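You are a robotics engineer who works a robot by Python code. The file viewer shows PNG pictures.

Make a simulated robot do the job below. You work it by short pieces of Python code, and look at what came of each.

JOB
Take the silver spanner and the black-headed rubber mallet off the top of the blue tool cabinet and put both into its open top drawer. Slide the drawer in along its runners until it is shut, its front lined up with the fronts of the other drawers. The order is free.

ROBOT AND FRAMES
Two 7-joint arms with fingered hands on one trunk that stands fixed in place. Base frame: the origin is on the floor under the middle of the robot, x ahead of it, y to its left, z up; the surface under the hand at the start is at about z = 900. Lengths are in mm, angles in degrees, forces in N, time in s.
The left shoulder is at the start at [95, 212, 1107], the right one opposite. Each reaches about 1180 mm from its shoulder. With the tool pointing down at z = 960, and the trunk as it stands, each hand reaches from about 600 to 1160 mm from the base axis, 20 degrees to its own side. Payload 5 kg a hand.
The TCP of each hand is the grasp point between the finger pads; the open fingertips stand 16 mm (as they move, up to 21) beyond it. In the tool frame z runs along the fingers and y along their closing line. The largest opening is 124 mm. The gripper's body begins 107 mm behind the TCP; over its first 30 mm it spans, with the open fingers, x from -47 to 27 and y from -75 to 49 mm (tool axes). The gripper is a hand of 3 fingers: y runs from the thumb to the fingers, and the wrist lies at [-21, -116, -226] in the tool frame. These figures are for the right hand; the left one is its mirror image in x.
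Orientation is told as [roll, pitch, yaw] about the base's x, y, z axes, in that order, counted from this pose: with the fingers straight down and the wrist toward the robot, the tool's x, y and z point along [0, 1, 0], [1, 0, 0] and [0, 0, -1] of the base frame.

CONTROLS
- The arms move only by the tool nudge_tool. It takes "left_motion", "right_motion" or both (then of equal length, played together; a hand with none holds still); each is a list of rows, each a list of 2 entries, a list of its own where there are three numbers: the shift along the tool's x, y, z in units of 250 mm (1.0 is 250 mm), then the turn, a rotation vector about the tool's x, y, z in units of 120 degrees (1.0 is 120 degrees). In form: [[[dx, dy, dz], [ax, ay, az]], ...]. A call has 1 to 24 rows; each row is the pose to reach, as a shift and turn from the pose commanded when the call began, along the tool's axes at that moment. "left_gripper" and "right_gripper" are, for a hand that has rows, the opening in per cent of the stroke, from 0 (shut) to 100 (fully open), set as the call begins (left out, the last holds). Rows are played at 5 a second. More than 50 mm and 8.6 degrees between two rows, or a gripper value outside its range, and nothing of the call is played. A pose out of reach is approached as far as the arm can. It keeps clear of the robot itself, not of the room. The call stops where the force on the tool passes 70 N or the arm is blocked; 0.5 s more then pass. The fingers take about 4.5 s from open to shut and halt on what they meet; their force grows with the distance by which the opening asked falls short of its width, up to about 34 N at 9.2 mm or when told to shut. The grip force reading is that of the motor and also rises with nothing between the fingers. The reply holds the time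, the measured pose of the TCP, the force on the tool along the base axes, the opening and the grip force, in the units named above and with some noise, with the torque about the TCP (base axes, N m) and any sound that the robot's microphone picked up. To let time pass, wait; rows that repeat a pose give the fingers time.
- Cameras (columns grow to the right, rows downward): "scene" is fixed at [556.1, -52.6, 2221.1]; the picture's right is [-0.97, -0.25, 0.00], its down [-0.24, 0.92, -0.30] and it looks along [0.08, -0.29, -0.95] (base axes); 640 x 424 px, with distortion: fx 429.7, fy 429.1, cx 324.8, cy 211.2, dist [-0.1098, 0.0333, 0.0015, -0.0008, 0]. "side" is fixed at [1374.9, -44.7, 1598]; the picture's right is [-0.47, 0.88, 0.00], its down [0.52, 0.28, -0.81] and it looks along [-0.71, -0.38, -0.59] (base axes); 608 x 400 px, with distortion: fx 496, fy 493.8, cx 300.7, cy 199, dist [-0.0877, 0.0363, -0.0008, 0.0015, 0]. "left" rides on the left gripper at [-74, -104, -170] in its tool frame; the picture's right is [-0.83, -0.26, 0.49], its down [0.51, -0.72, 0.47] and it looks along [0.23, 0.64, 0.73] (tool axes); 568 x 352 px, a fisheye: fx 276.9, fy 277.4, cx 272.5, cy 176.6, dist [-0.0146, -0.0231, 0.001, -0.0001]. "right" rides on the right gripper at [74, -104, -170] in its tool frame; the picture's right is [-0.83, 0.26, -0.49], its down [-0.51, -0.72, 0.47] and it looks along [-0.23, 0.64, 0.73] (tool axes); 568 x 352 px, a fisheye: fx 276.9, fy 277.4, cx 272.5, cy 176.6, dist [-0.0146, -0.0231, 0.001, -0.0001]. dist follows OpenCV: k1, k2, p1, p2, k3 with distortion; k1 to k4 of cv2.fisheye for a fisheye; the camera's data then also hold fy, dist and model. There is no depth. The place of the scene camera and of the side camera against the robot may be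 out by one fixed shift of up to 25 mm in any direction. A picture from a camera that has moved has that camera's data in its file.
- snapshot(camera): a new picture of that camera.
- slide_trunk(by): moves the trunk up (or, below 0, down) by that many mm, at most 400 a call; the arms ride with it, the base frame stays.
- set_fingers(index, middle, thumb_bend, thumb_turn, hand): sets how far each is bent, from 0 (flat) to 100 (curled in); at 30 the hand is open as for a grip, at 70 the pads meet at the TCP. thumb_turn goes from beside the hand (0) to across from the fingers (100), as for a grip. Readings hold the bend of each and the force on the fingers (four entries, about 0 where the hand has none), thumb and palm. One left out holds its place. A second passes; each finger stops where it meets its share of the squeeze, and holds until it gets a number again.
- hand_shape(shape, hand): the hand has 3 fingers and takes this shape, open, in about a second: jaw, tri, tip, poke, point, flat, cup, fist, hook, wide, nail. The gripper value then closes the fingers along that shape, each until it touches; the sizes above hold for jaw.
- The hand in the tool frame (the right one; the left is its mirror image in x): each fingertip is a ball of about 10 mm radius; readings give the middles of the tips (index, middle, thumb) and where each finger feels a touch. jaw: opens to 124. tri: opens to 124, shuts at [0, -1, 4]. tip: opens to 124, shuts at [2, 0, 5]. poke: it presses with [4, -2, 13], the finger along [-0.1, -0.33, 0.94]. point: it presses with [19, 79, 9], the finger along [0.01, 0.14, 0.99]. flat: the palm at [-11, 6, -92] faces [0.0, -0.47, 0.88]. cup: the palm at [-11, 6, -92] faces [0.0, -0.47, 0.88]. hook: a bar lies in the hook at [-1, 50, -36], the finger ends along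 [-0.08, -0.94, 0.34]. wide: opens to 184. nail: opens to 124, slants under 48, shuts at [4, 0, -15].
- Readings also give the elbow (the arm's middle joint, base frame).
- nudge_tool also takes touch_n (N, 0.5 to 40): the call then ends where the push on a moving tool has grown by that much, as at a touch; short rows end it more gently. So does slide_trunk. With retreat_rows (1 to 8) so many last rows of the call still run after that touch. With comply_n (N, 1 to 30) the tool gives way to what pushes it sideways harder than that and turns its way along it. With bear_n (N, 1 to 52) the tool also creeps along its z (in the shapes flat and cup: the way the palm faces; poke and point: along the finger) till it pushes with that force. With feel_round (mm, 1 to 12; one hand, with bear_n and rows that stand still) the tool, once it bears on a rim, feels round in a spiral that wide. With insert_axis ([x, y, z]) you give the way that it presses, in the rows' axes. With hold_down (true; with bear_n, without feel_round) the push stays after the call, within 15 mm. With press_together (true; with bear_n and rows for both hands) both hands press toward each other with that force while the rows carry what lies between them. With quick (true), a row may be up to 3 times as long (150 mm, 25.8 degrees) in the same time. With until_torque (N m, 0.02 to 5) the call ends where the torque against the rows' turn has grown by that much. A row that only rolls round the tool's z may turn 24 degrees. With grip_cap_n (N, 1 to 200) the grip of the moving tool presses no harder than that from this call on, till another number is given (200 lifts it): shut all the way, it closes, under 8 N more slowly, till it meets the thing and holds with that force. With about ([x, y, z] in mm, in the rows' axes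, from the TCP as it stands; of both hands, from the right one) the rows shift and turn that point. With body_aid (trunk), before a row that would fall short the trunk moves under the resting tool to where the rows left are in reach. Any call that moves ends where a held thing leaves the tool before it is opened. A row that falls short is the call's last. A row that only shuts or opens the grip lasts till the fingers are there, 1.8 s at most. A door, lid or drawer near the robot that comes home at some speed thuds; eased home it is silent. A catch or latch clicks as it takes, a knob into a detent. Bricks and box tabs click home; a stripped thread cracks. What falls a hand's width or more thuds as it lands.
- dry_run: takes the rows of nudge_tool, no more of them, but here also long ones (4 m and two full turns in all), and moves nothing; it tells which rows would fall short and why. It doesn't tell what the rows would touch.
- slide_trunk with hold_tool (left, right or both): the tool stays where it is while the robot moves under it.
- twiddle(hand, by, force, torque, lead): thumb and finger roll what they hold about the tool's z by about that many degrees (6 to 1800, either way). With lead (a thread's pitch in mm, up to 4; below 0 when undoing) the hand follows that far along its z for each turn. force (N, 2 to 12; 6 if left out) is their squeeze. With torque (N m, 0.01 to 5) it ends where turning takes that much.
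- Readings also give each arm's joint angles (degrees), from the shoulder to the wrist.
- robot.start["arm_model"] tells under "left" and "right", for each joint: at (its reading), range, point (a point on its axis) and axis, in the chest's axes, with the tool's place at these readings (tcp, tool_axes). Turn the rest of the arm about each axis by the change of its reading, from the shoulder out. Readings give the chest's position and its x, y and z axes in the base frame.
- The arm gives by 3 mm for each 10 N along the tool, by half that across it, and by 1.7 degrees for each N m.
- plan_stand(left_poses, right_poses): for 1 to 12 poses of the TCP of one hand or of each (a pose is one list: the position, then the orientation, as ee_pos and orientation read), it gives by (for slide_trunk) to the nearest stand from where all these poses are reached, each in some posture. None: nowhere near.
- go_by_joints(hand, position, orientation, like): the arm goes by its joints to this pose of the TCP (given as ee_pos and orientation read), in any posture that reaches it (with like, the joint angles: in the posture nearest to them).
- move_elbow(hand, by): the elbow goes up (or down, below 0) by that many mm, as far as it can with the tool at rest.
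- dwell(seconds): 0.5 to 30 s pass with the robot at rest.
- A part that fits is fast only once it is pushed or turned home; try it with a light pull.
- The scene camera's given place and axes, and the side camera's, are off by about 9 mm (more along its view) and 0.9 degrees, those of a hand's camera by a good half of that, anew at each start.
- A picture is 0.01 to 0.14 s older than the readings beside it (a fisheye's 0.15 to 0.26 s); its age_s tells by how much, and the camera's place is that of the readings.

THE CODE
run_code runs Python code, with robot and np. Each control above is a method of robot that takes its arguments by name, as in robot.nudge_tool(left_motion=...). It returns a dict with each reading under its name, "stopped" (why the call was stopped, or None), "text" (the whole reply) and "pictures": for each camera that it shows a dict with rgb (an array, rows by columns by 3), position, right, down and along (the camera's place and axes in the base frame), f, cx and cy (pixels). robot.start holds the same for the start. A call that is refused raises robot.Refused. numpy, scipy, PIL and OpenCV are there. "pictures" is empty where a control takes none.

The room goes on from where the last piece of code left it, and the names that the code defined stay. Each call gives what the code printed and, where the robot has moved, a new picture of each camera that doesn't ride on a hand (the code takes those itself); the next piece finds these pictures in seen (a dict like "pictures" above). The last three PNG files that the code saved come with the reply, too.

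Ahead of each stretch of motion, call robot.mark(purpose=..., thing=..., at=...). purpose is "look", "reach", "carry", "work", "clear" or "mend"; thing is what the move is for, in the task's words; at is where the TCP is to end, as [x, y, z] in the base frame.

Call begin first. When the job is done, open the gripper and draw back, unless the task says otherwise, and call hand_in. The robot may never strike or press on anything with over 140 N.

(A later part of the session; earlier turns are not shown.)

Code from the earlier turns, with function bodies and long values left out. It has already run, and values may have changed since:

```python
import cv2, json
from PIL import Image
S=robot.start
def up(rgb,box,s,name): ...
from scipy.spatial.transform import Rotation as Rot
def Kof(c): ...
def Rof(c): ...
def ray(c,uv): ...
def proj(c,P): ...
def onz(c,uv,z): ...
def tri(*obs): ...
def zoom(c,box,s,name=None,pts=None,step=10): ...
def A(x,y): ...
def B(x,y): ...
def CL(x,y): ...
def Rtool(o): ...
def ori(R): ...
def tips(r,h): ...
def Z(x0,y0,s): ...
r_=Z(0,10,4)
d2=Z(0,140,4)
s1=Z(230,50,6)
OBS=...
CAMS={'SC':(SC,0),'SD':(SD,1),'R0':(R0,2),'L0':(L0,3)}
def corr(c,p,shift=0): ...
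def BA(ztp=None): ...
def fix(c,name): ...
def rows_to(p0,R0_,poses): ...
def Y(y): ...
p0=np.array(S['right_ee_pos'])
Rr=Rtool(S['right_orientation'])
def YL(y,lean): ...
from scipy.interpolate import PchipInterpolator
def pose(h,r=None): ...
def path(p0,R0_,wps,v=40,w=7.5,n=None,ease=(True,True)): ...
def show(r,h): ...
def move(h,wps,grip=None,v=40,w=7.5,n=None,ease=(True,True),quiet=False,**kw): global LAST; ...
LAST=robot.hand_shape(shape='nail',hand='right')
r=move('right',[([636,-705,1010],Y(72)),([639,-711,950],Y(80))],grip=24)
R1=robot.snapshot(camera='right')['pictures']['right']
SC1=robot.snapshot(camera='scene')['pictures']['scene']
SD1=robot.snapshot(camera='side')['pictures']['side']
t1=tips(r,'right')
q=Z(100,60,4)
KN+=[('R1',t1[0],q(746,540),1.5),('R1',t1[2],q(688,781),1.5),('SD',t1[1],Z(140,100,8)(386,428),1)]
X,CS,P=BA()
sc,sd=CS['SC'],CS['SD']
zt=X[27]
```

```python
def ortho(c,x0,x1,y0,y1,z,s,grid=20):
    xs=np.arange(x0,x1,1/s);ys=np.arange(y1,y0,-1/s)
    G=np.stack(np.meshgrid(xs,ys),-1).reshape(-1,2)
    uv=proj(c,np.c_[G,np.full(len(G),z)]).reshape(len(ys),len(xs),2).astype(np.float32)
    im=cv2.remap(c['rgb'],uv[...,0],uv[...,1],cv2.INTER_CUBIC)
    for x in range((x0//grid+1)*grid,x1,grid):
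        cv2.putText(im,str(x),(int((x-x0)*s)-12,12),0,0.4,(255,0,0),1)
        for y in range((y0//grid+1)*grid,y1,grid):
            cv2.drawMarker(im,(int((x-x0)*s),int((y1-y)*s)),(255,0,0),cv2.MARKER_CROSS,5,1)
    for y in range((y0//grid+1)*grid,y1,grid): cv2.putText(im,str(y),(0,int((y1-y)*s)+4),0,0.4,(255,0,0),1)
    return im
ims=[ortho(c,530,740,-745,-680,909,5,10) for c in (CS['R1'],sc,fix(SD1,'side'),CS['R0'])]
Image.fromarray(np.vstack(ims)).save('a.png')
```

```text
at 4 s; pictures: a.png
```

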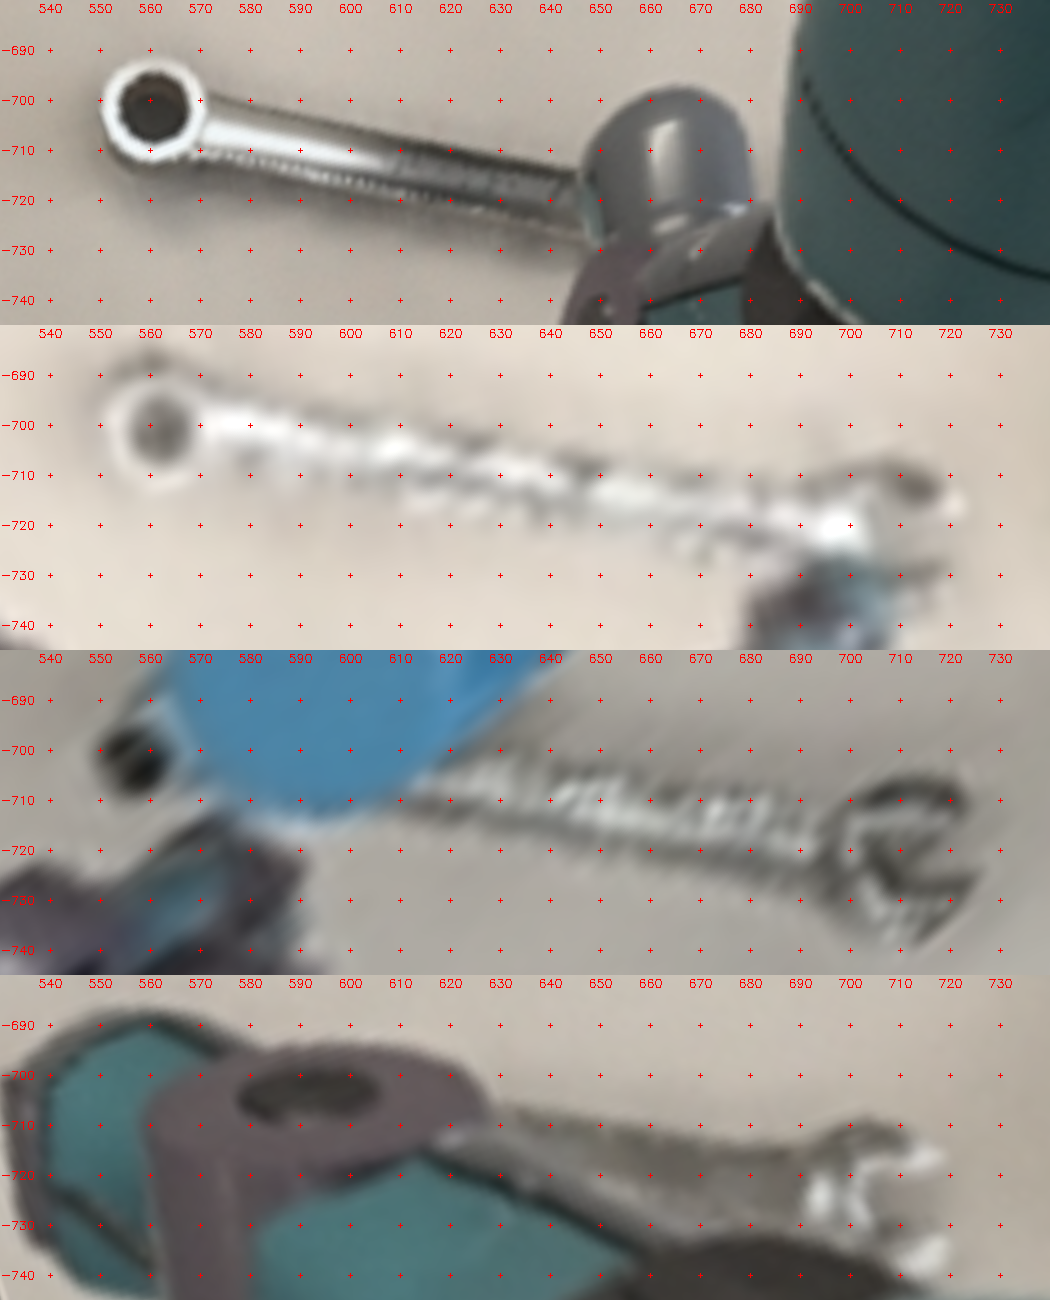

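```python
robot.mark(purpose='reach',thing='silver spanner',at=[642,-717,896])
r=move('right',[([642.3,-717,909],Y(80))],v=20,ease=(False,True),quiet=True)
print(r['right_ee_pos'],r['right_force'])
r=move('right',[([642.3,-717,889],Y(80))],v=2.5,ease=(False,False),touch_n=3)
R2=robot.snapshot(camera='right')['pictures']['right']
t2=tips(r,'right');print(t2)
zoom(R2,(100,100,400,352),4,'a.png',pts=proj(fix(R2,'right'),t2))
```

```text
rows 3
[641.0, -717.3, 911.5] [-1.0, -0.5, 0.3]
rows 10
t 7.7 stopped stopped in row 9 (right hand): the force on the tool changed by as much as was asked; the commanded pose now lies on the row's line, as far along as the tool got
   right_ee_pos [640.7, -716.3, 896.0]
   right_orientation [0.0, 0.0, 80.1]
   right_force [1.6, 0.1, 1.9]
   right_ft_torque [0.01, 0.0, -0.02]
   right_grip_width 29.7
   right_finger_force 0.0
   right_shape nail
   right_bend [71.0, 93.0, 50.0, 100.0]
   right_finger forces [1.7, 0.0, 0.0, 0.1, 0.1, 0.0]
   right_fingertips [[4.0, 25.3, -14.2], [-11.8, -4.9, -56.8], [2.7, -24.5, -16.3]]
   right_touch [[8.7, 19.9, -3.9], None, None]
   right_joint angles [-12.5, 109.1, 27.5, 61.0, 148.6, -86.1, -104.9]
   right_elbow [243.0, -656.8, 1198.8]
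[[ 641.11 -690.69  910.2 ]
 [ 651.48 -723.16  952.8 ]
 [ 633.83 -739.97  912.3 ]]
at 8 s; pictures: scene, side, a.png
```

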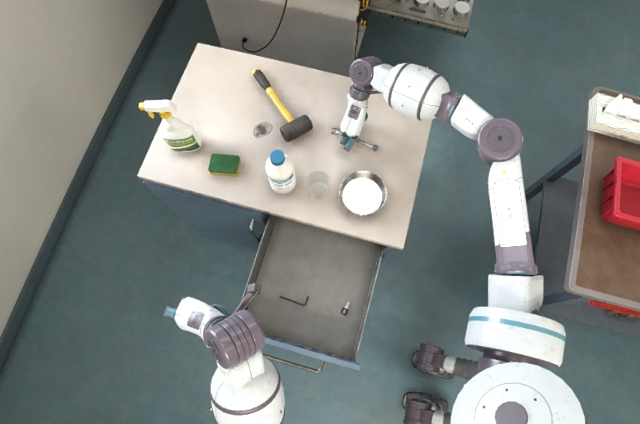

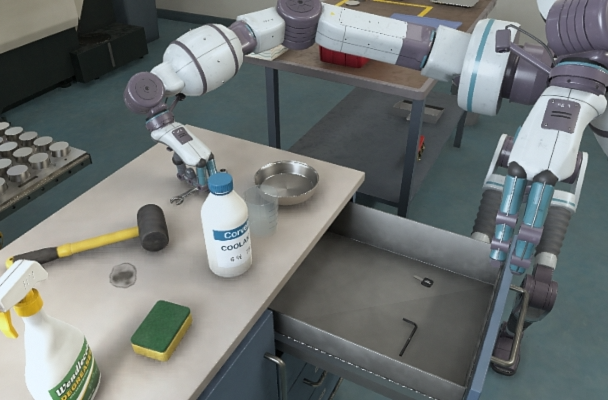

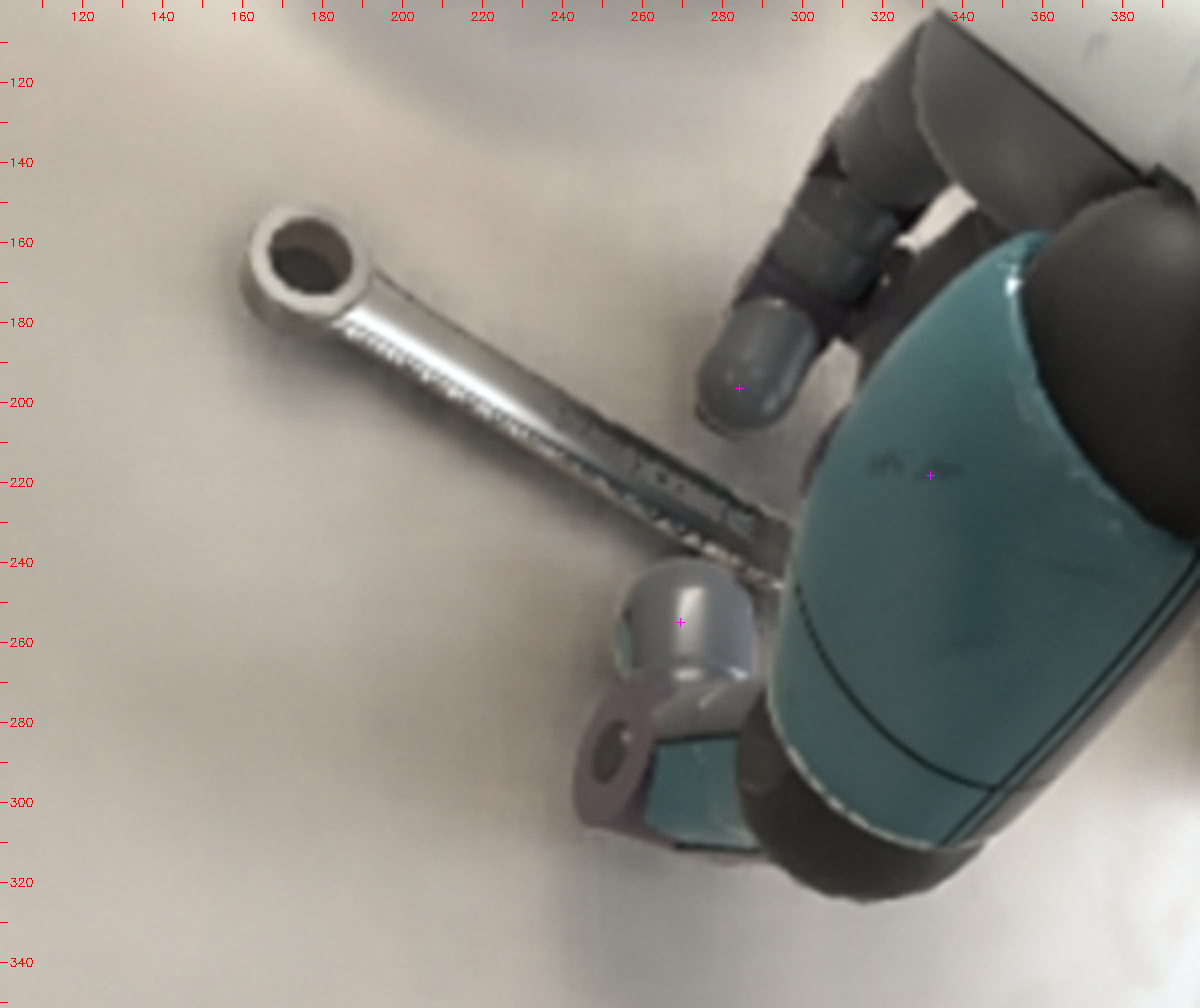

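```python
Z0=[[0,0,0],[0,0,0]]
LAST=r=robot.nudge_tool(right_motion=[Z0]*6,right_gripper=0,grip_cap_n=8,bear_n=3)
show(r,'right')
R3=robot.snapshot(camera='right')['pictures']['right']
zoom(R3,(100,100,400,352),4,'a.png')
```

```text
t 10.6 stopped None
   right_ee_pos [641.5, -717.1, 895.5]
   right_orientation [0.0, 0.1, 80.1]
   right_force [0.2, 0.1, 2.8]
   right_mean force [-0.3, 0.43, 3.29]
   right_ft_torque [-0.01, 0.02, -0.02]
   right_grip_width 6.5
   right_finger_force 5.1
   right_shape nail
   right_bend [74.0, 98.0, 50.0, 100.0]
   right_finger forces [5.8, 0.0, 0.0, 0.0, 5.8, 0.0]
   right_fingertips [[6.8, 11.1, -13.8], [-13.0, -4.1, -64.8], [3.0, -15.5, -16.2]]
   right_touch [[5.1, 4.5, -8.5], None, [2.3, -9.6, -8.6]]
   right_joint angles [-12.5, 109.2, 27.5, 61.0, 148.6, -86.1, -104.9]
   right_elbow [243.0, -656.8, 1198.8]
at 11 s; pictures: scene, side, a.png
```

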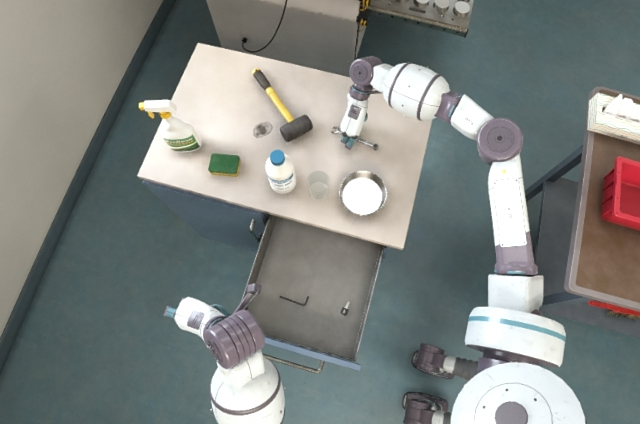

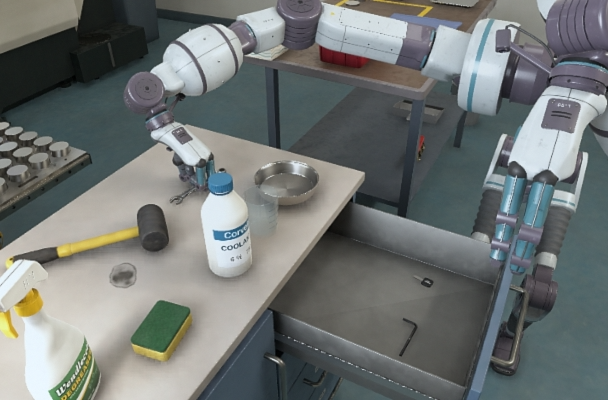

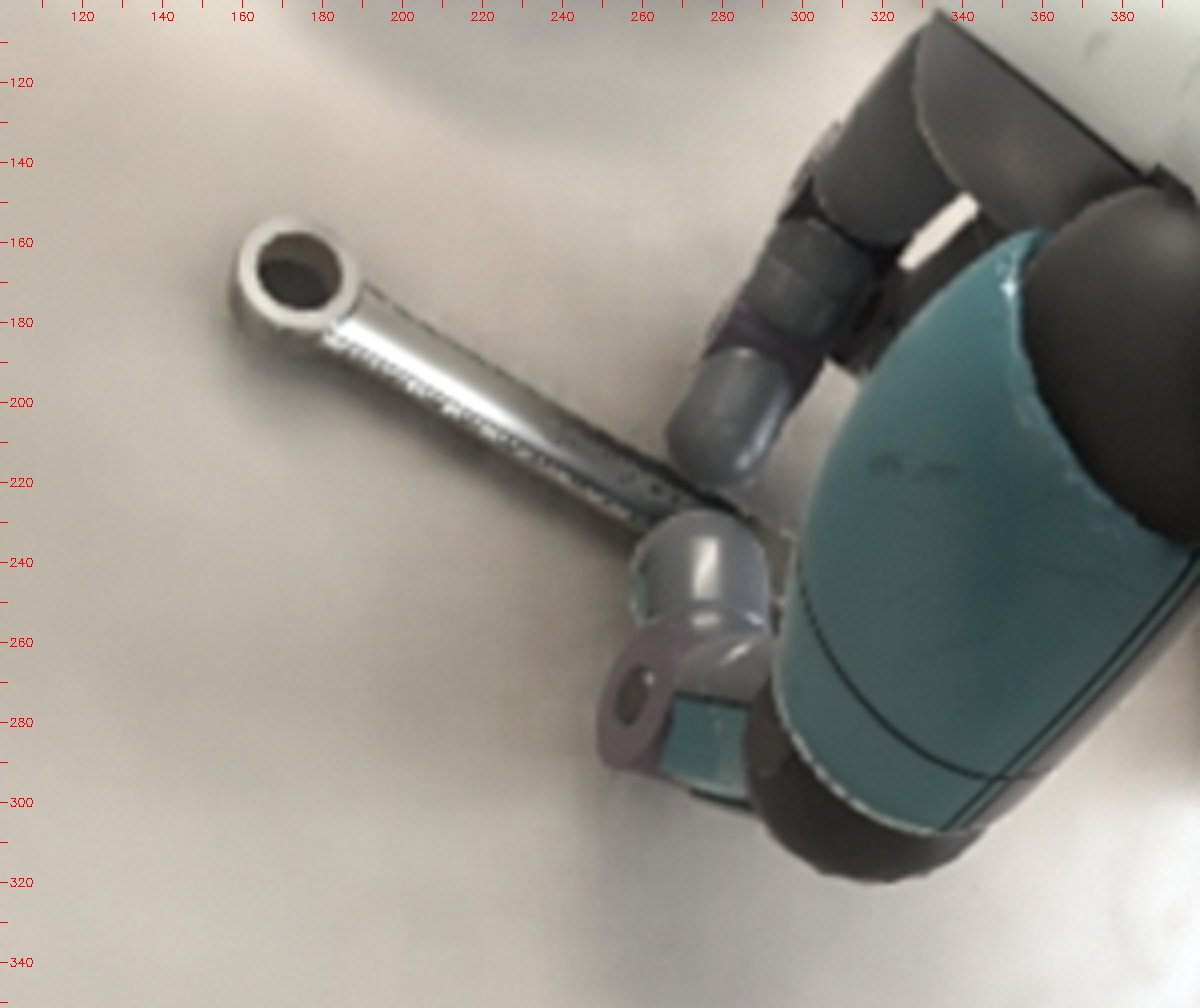

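```python
robot.mark(purpose='carry',thing='silver spanner',at=[725,-105,720])
r=move('right',[([641.5,-717,936],Y(80))],v=8,ease=(True,False))
R4=robot.snapshot(camera='right')['pictures']['right']
SD4=robot.snapshot(camera='side')['pictures']['side']
zoom(R4,(100,100,400,352),3,'a.png')
zoom(SD4,(140,100,280,240),6,'b.png')
```

```text
rows 7
t 12.4 stopped None
   right_ee_pos [640.4, -715.9, 935.6]
   right_orientation [-0.1, 0.0, 80.1]
   right_force [0.5, 0.4, -0.9]
   right_ft_torque [-0.01, -0.03, 0.0]
   right_grip_width 2.9
   right_finger_force 7.6
   right_shape nail
   right_bend [75.0, 100.0, 50.0, 100.0]
   right_finger forces [9.8, 0.0, 0.0, 0.0, 8.3, 0.1]
   right_fingertips [[6.2, 9.4, -15.1], [-12.9, -2.4, -70.6], [2.0, -16.3, -14.8]]
   right_touch [[4.2, 1.9, -10.4], None, [-0.5, -10.1, -4.8]]
   right_joint angles [-8.8, 109.3, 28.0, 60.8, 147.2, -89.1, -102.4]
   right_elbow [238.2, -652.5, 1211.8]
at 12 s; pictures: scene, side, a.png, b.png
```

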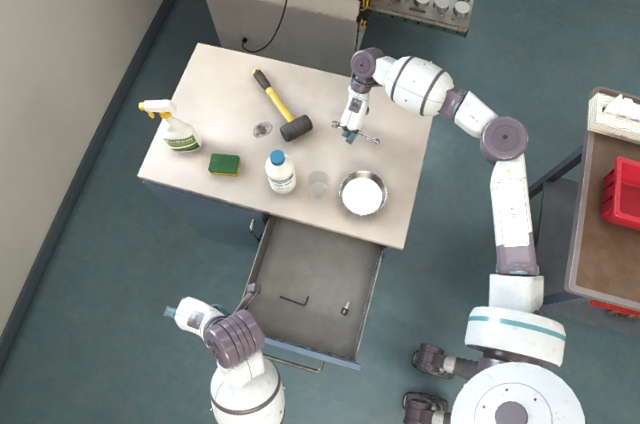

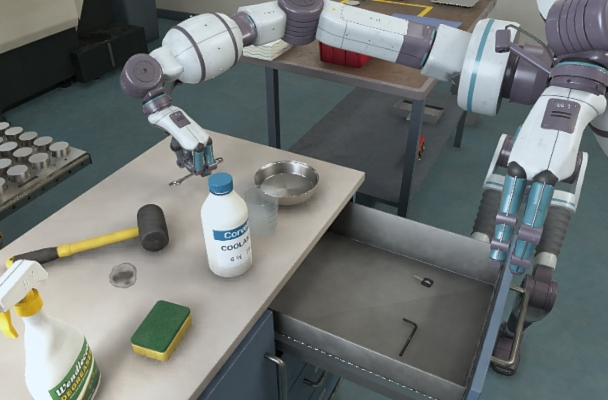

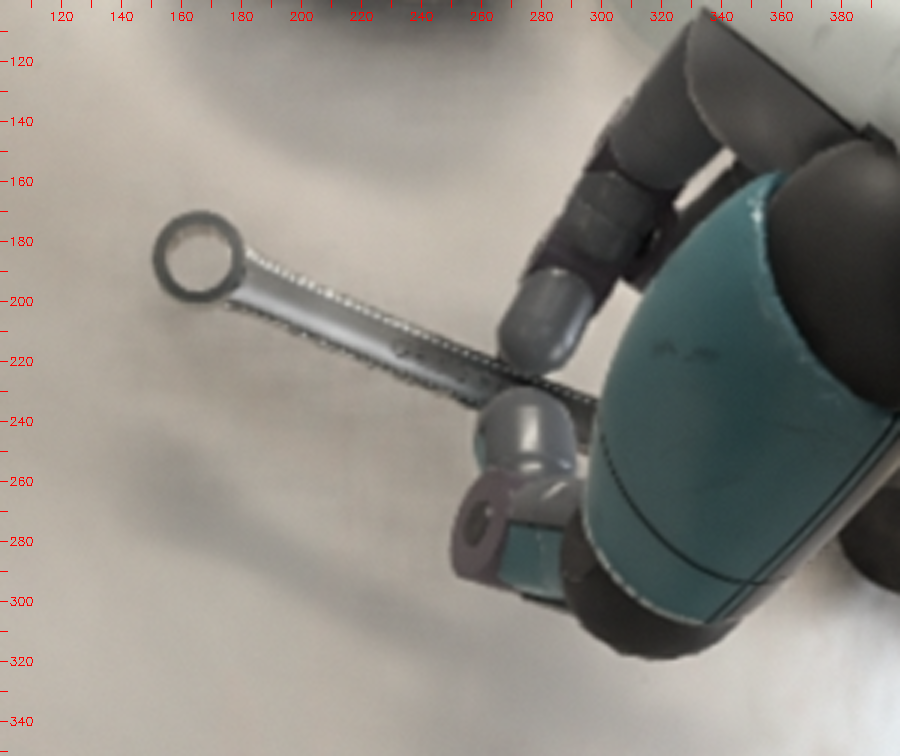

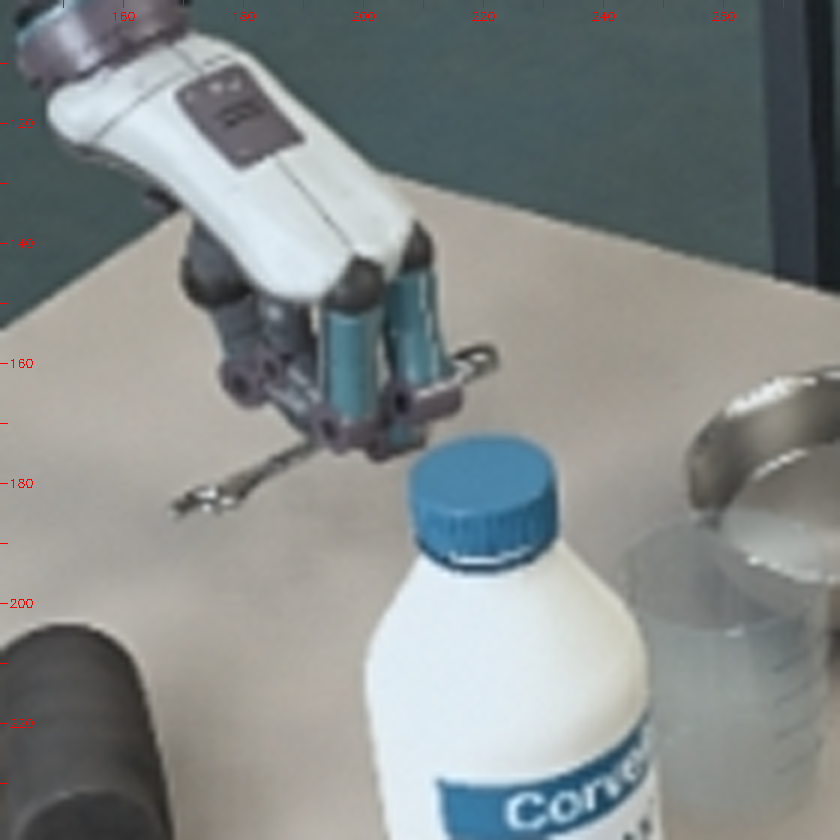

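```python
import time
time.sleep(0.8)
rr=robot.snapshot(camera='right');R5=rr['pictures']['right'];print(rr.keys())
a=zoom(R4,(140,150,320,290),4);b=zoom(R5,(140,150,320,290),4)
Image.fromarray(np.hstack([a,b])).save('a.png')
CAMS['R2']=(R2,2);OBS['ring']['R2']=Z(100,100,4)(310,257)
X,CS,P=BA((900,0.5));sc,sd=CS['SC'],CS['SD']
print('glass rim',tri((sc,s1(533,787)),(sd,d2(1044,222)),(CS['R0'],r_(650,647))))
print('head ctr',tri((sc,s1(398,470)),(sd,d2(611,350)),(CS['R0'],r_(1103,705))))
print('collar',tri((sc,s1(229,229)),(sd,d2(230,448))))
```

```text
dict_keys(['stopped', 'text', 'taken', 'pictures'])
cost 36.08403615840679 cam [[-0.19  0.57 -4.1  -0.29 -0.11 -1.07]
 [-1.59  5.64  4.46 -0.39  0.15  0.36]
 [ 5.1   1.26  8.27 -0.17  0.1   0.23]
 [ 0.04  1.68 -0.56 -0.22 -0.29 -0.03]] shift [  0.69   0.5  -14.18] zt 900.5682315099582 0.5824871199959223
ff [1298.  -390.8  900.6] [3.1 2.3 0.8] {'SC': 0.2, 'R0': 0.3, 'L0': 0.4}
nf [ 393.5 -389.5  900.6] [1.7 1.5 0.8] {'SC': 0.3, 'SD': 0.3, 'R0': 0.5}
fb [1297.5 -945.8  900.6] [3.1 3.7 0.8] {'SC': 0.1}
nb [ 392.9 -944.5  900.5] [2.3 2.8 0.8] {'SD': 0.7}
hexc [ 651.5 -151.6  726. ] [2.  1.6 2.2] {'SC': 0.7, 'SD': 0.5, 'R0': 0.1, 'L0': 0.1}
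hexl [ 741.7 -155.8  726.3] [1.9 1.6 2.3] {'SC': 0.4, 'SD': 0.1, 'R0': 0.5, 'L0': 0.2}
hexs [ 647.  -182.1  726.1] [1.9 1.6 2.3] {'SC': 0.3, 'SD': 0.3, 'R0': 0.2, 'L0': 0.5}
keytip [ 509.3 -202.4  725.7] [2.1 1.9 2.5] {'SC': 0.3, 'SD': 0.2, 'R0': 0.5}
keyhead [ 516.  -167.8  726.8] [3.1 2.1 4.1] {'SC': 0.2, 'SD': 0.1}
cap [ 818.4 -498.9 1101.3] [1.4 1.2 1.3] {'SC': 0.1, 'SD': 0.2, 'R0': 0.1}
bowl [ 558.6 -518.8  907. ] [1.5 1.3 2.4] {'SD': 1.3, 'R0': 0.4}
stain [ 948.2 -660.   900.8] [1.7 1.9 0.8] {'SC': 1.2, 'SD': 1.7, 'R0': 1.6, 'L0': 0.6}
ring [ 560.8 -700.1  908.3] [1.  1.1 1.4] {'SC': 0.2, 'SD': 0.4, 'R1': 2.3, 'R2': 1.3}
jaw [ 705.6 -723.7  905.1] [1.4 1.6 1.5] {'SC': 0.7, 'SD': 0.2, 'R0': 0.5}
sponge [1019.8 -499.5  925.6] [1.6 2.  2.2] {'SC': 0.2, 'SD': 0.0, 'L0': 0.1}
fo [858.4  -0.2 870.8] [1.9 1.5 2.1] {'SD': 0.3, 'R0': 0.3, 'L0': 0.2}
fi [858.5 -15.5 870.4] [1.9 1.5 2.2] {'SD': 0.4, 'R0': 1.1, 'L0': 0.4}
side [838.9 -23.9 838.8] [2.  1.6 2.4] {'SD': 0.8, 'R0': 0.7, 'L0': 0.5}
dh [ 901.8 -376.6  782.3] [1.8 1.9 2.8] {'SD': 0.1, 'L0': 0.4, 'SC': 0.5}
door [ 862.7 -381.2  866.8] [1.7 1.9 2.5] {'SD': 0.0, 'L0': 0.1}
glass rim (array([ 698.6, -499.5,  988.7]), [1.5, 1.4, 0.3])
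head ctr (array([ 830.4, -684.3,  929.6]), [0.6, 1.4, 1.6])
collar (array([ 972.6, -813.2,  919. ]), [1.1, 1.1])
at 12 s; pictures: a.png
```

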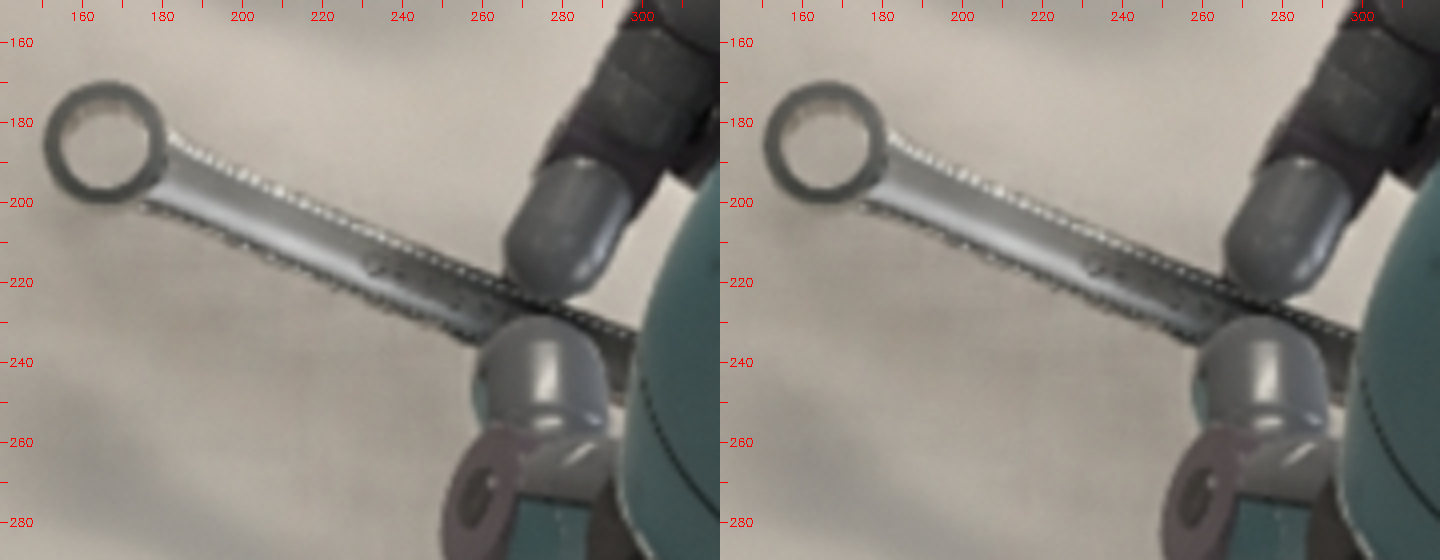

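```python
robot.mark(purpose='carry',thing='silver spanner',at=[728,-100,720])
r=move('right',[([628,-670,1010],Y(80)),([608,-560,1038],Y(80)),([612,-400,1030],Y(80)),([690,-180,930],Y(80)),([724,-108,830],Y(80))],v=36)
R6=robot.snapshot(camera='right')['pictures']['right']
L6=robot.snapshot(camera='left')['pictures']['left']
zoom(R6,(0,0,568,352),2,'a.png',step=20);zoom(L6,(0,0,568,352),2,'b.png',step=20)
```

```text
rows 23
t 17.5 stopped None
   right_ee_pos [721.4, -107.9, 831.9]
   right_orientation [0.1, 0.1, 80.1]
   right_force [0.6, 0.0, -0.3]
   right_ft_torque [0.02, -0.04, 0.02]
   right_grip_width 3.0
   right_finger_force 7.8
   right_shape nail
   right_bend [75.0, 100.0, 50.0, 100.0]
   right_finger forces [10.5, 0.0, 0.0, 0.1, 8.4, 0.1]
   right_fingertips [[5.9, 10.2, -13.4], [-12.9, -2.9, -71.1], [2.4, -16.2, -16.3]]
   right_touch [[3.6, 3.3, -9.3], None, [-0.7, -8.2, -5.0]]
   right_joint angles [-31.3, 136.8, 51.5, 103.0, 132.6, -36.1, -48.6]
   right_elbow [437.9, -520.6, 1231.3]
at 18 s; pictures: scene, side, a.png, b.png
```

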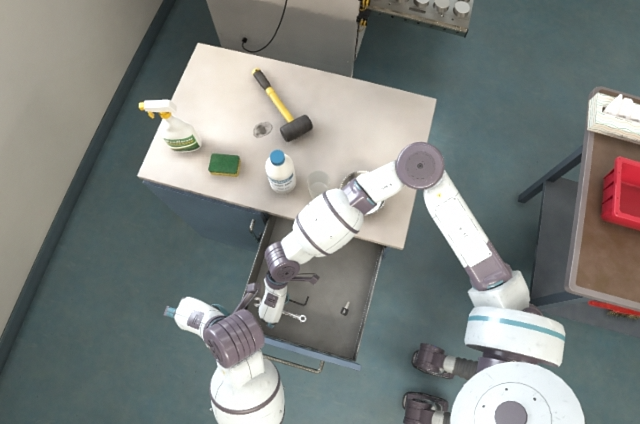

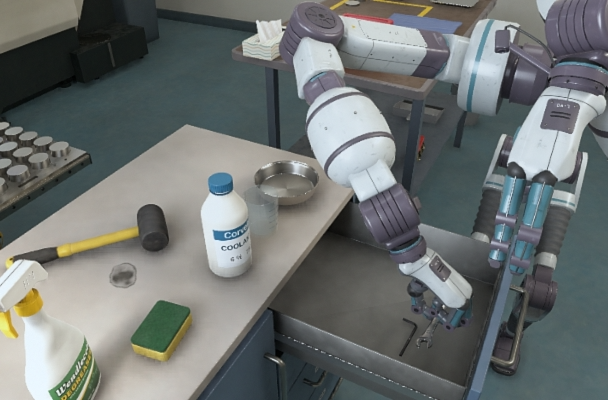

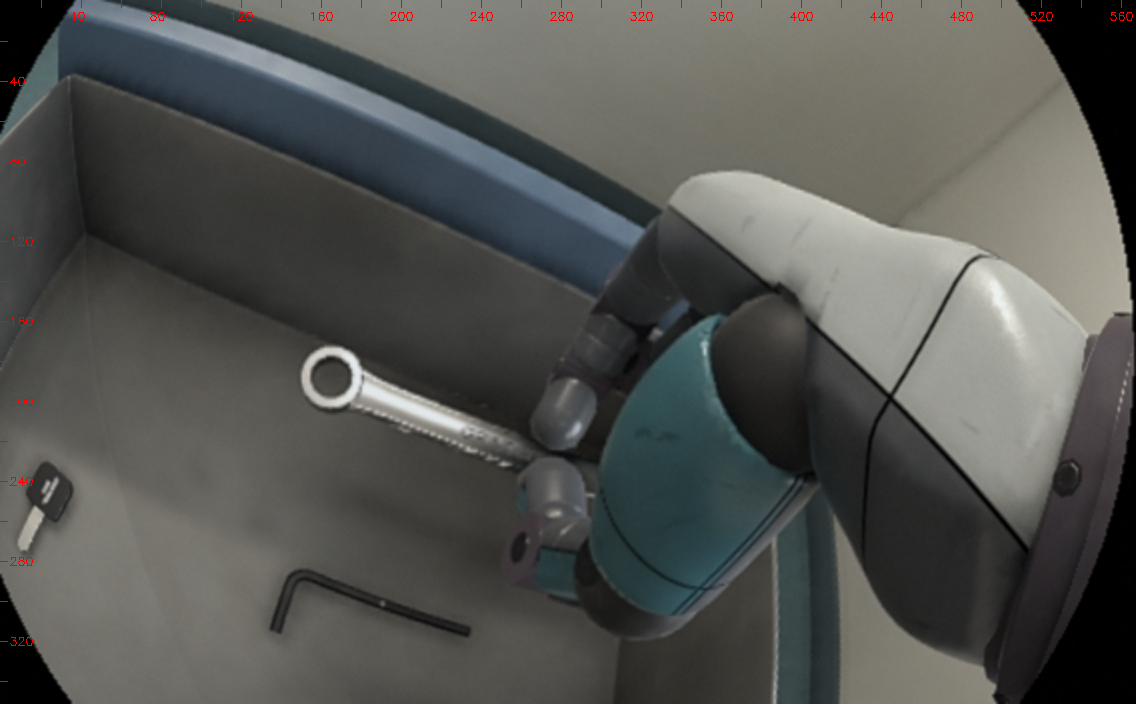

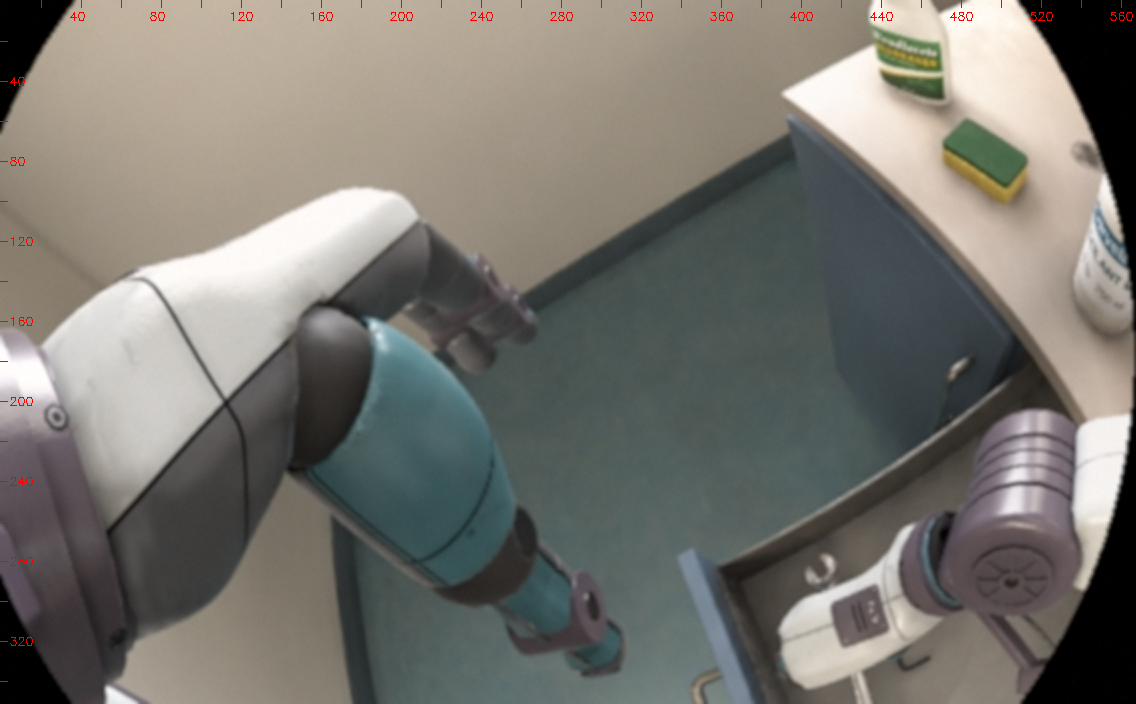

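```python
r=move('right',[([726,-102,740],Y(80))],v=25,quiet=True)
print(r['right_ee_pos'],r['right_force'],r['right_elbow'],r['stopped'],r['right_finger forces'])
if r['stopped'] is None:
    r=move('right',[([726,-102,711],Y(80))],v=3,ease=(False,False),touch_n=2.5)
R7=robot.snapshot(camera='right')['pictures']['right']
zoom(R7,(0,0,568,352),2,'a.png',step=20)
```

```text
rows 6
[726.6, -102.1, 737.4] [0.3, 0.7, -0.6] [469.5, -506.2, 1178.3] None [10.5, 0.0, 0.0, 0.0, 8.5, 0.1]
rows 9
t 21.1 stopped stopped in row 7 (right hand): the force on the tool changed by as much as was asked; the commanded pose now lies on the row's line, as far along as the tool got
   right_ee_pos [727.6, -102.3, 720.6]
   right_orientation [0.0, 0.1, 79.7]
   right_force [0.4, -0.2, 0.7]
   right_ft_torque [-0.03, 0.0, -0.01]
   right_grip_width 3.7
   right_finger_force 7.8
   right_shape nail
   right_bend [74.0, 100.0, 50.0, 100.0]
   right_finger forces [14.7, 0.0, 0.0, 0.0, 8.6, 0.0]
   right_fingertips [[6.1, 11.1, -13.0], [-12.9, -2.9, -71.1], [2.2, -14.5, -15.3]]
   right_touch [[3.3, 5.2, -8.6], None, [0.3, -8.1, -5.9]]
   right_joint angles [-41.8, 139.2, 51.4, 99.0, 129.5, -29.4, -51.7]
   right_elbow [471.4, -502.2, 1170.2]
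at 21 s; pictures: scene, side, a.png
```

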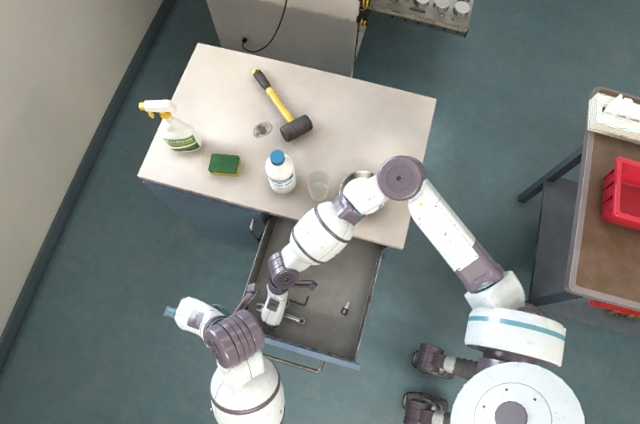

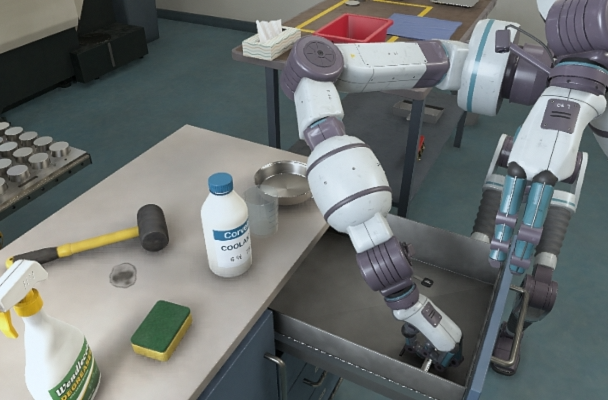

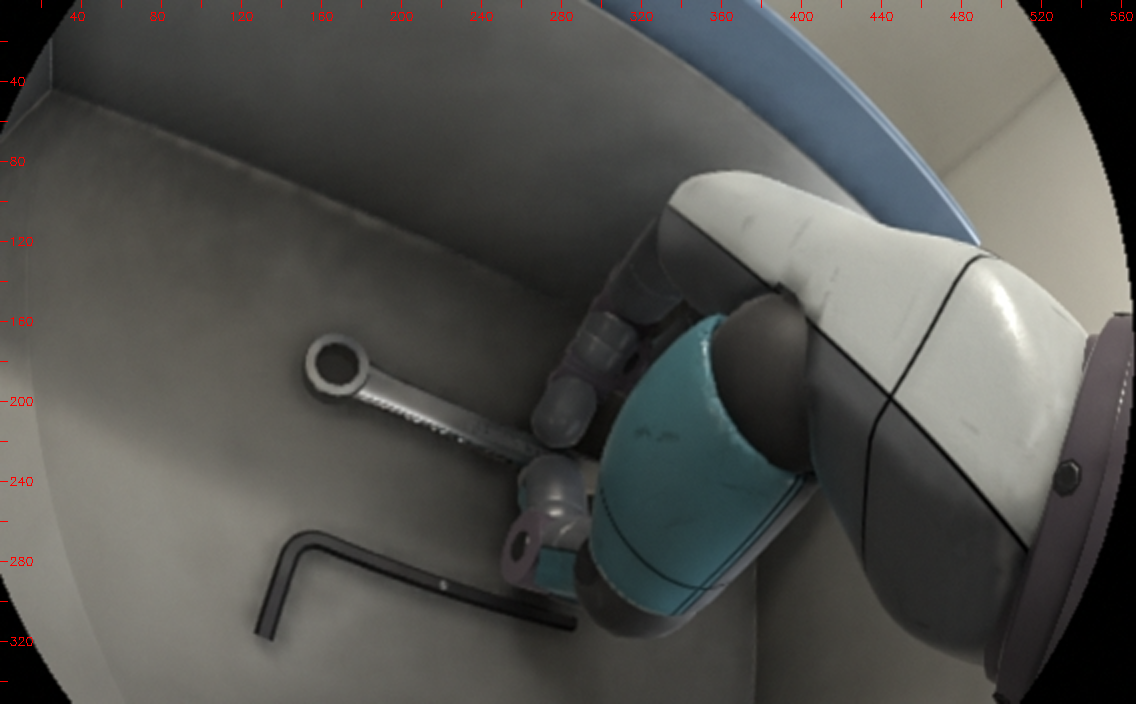

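```python
robot.mark(purpose='clear',thing='silver spanner',at=[690,-180,950])
p,R=pose('right')
ps=[(p,R)]*3+[(p+[0,0,3],R)]+path(p+[0,0,3],R,[([724,-108,800],Y(80)),([690,-180,950],Y(76))],v=44)
LAST=r=robot.nudge_tool(right_motion=rows_to(p,R,ps),right_gripper=24)
show(r,'right')
robot.mark(purpose='reach',thing='black-headed rubber mallet',at=[872,-722,922])
LAST=r=robot.hand_shape(shape='jaw',hand='right')
SC8=robot.snapshot(camera='scene')['pictures']['scene'];SD8=robot.snapshot(camera='side')['pictures']['side']
ims=[ortho(c,770,1070,-900,-610,925,2.5,20) for c in (fix(SC8,'scene'),fix(SD8,'side'))]
Image.fromarray(np.hstack(ims)).save('a.png')
```

```text
t 25.1 stopped None
   right_ee_pos [690.0, -181.7, 951.0]
   right_orientation [0.3, -0.3, 76.2]
   right_force [-0.4, 0.1, -0.1]
   right_ft_torque [0.0, 0.02, 0.0]
   right_grip_width 29.9
   right_finger_force 0.1
   right_shape nail
   right_bend [71.0, 93.0, 50.0, 100.0]
   right_finger forces [0.0, 0.1, 0.0, 0.1, 0.0, 0.0]
   right_fingertips [[3.3, 24.6, -13.8], [-13.1, -4.2, -56.6], [2.8, -26.3, -15.9]]
   right_joint angles [-19.5, 125.8, 52.6, 107.8, 132.7, -47.2, -43.7]
   right_elbow [354.4, -582.0, 1263.4]
at 26 s; pictures: scene, side, a.png
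```

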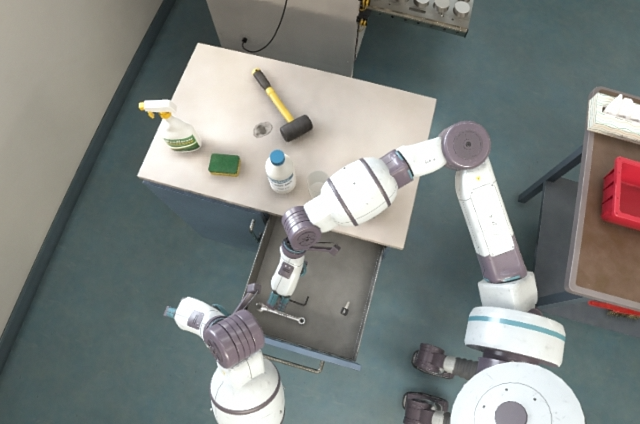

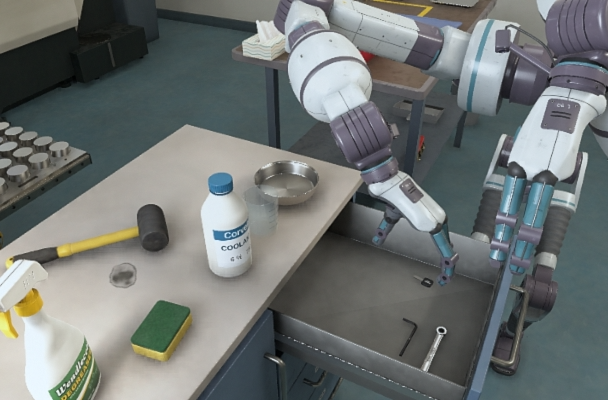

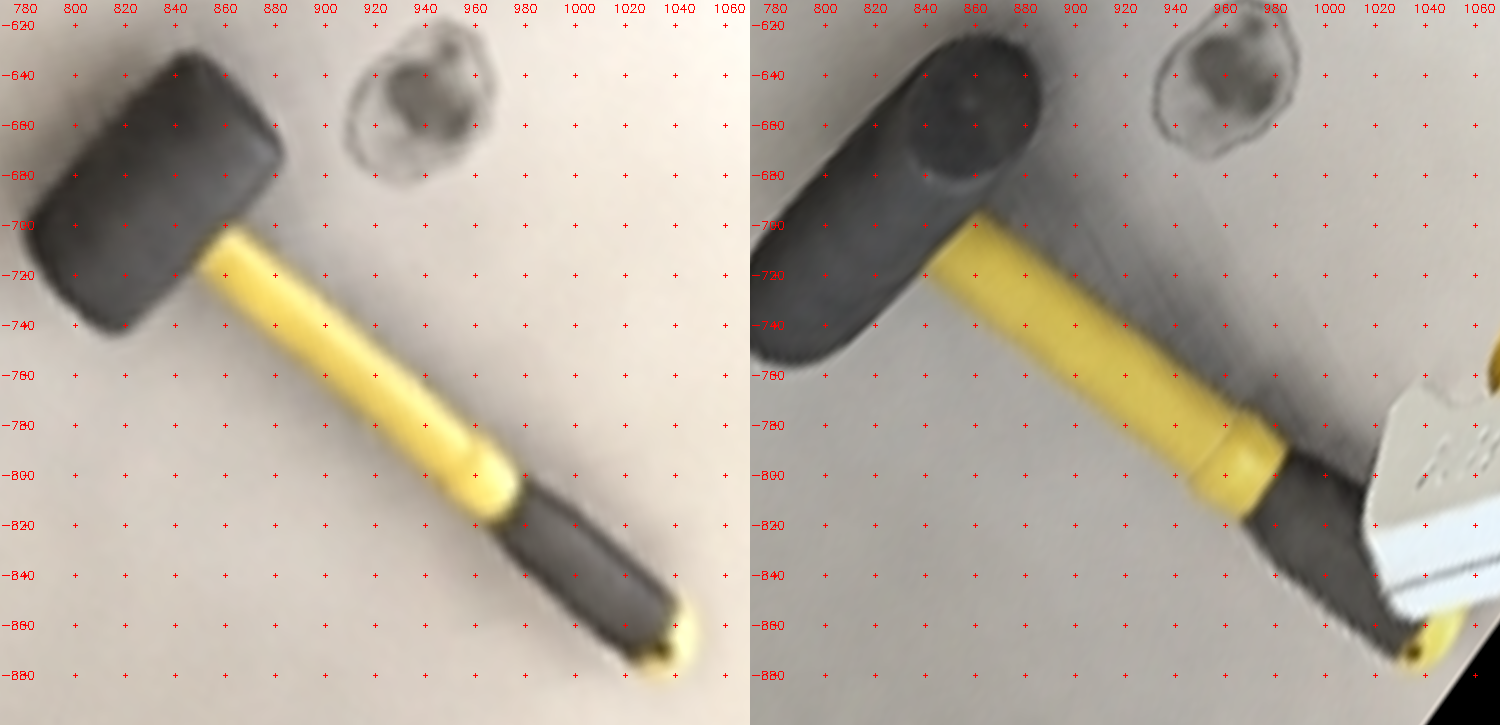

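```python
RM=YL(49,15);G=np.array([876,-726,925.])
pre=G-60*RM[:,2]
wps=[([635,-370,1048],YL(68,3)),([635,-570,1058],YL(60,8)),([745,-685,1035],YL(52,14)),(pre,RM)]
p,R=pose('right');ps=path(p,R,wps,v=45)
print(len(ps),robot.dry_run(right_motion=rows_to(p,R,ps))['text'])
box=np.array([[x,y,z] for x in(-37,31) for y in(-75,62) for z in (10,-60)])
print('bottle gap',min(np.min(np.linalg.norm((a+box@b.T)[:,:2]-[818,-499],axis=1)) for a,b in ps)-43)
robot.mark(purpose='reach',thing='black-headed rubber mallet',at=G.tolist())
r=move('right',wps,grip=50,v=45)
R9=robot.snapshot(camera='right')['pictures']['right'];SD9=robot.snapshot(camera='side')['pictures']['side']
t9=tips(r,'right');print(t9)
ax=np.array([[832+s*np.cos(np.radians(41)),-687-s*np.sin(np.radians(41)),927-s*0.04] for s in (0,28,58,90,120,160,200)])
zoom(R9,(100,60,460,352),3,'a.png',pts=proj(fix(R9,'right'),np.vstack([t9,ax])))
zoom(SD9,(20,130,220,300),6,'b.png',pts=proj(sd,np.vstack([t9,ax])))
```

```text
19 every row is in reach
right fingertips at the last pose, as now bent (base frame): [[905.0, -658.0, 979.0], [923.0, -674.0, 984.0], [816.0, -772.0, 983.0]]
bottle gap 77.44004801076852
rows 19
t 32.6 stopped None
   right_ee_pos [863.8, -718.4, 983.8]
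   right_orientation [-15.3, -0.2, 48.8]
   right_force [0.1, -0.3, -0.7]
   right_ft_torque [-0.01, -0.01, 0.0]
   right_grip_width 61.7
   right_finger_force 0.0
   right_shape jaw
   right_bend [50.0, 50.0, 51.0, 100.0]
   right_finger forces [0.0, 0.0, 0.0, 0.1, 0.0, 0.0]
   right_fingertips [[7.6, 40.0, 5.4], [-15.3, 40.9, 5.8], [0.4, -41.1, 3.8]]
   right_joint angles [-29.0, 121.2, 52.0, 44.7, 142.2, -63.7, -80.6]
   right_elbow [350.5, -604.7, 1206.5]
[[ 885.72 -684.39  976.73]
 [ 903.   -698.35  982.39]
 [ 837.2  -749.72  979.89]]
at 33 s; pictures: scene, side, a.png, b.png
```

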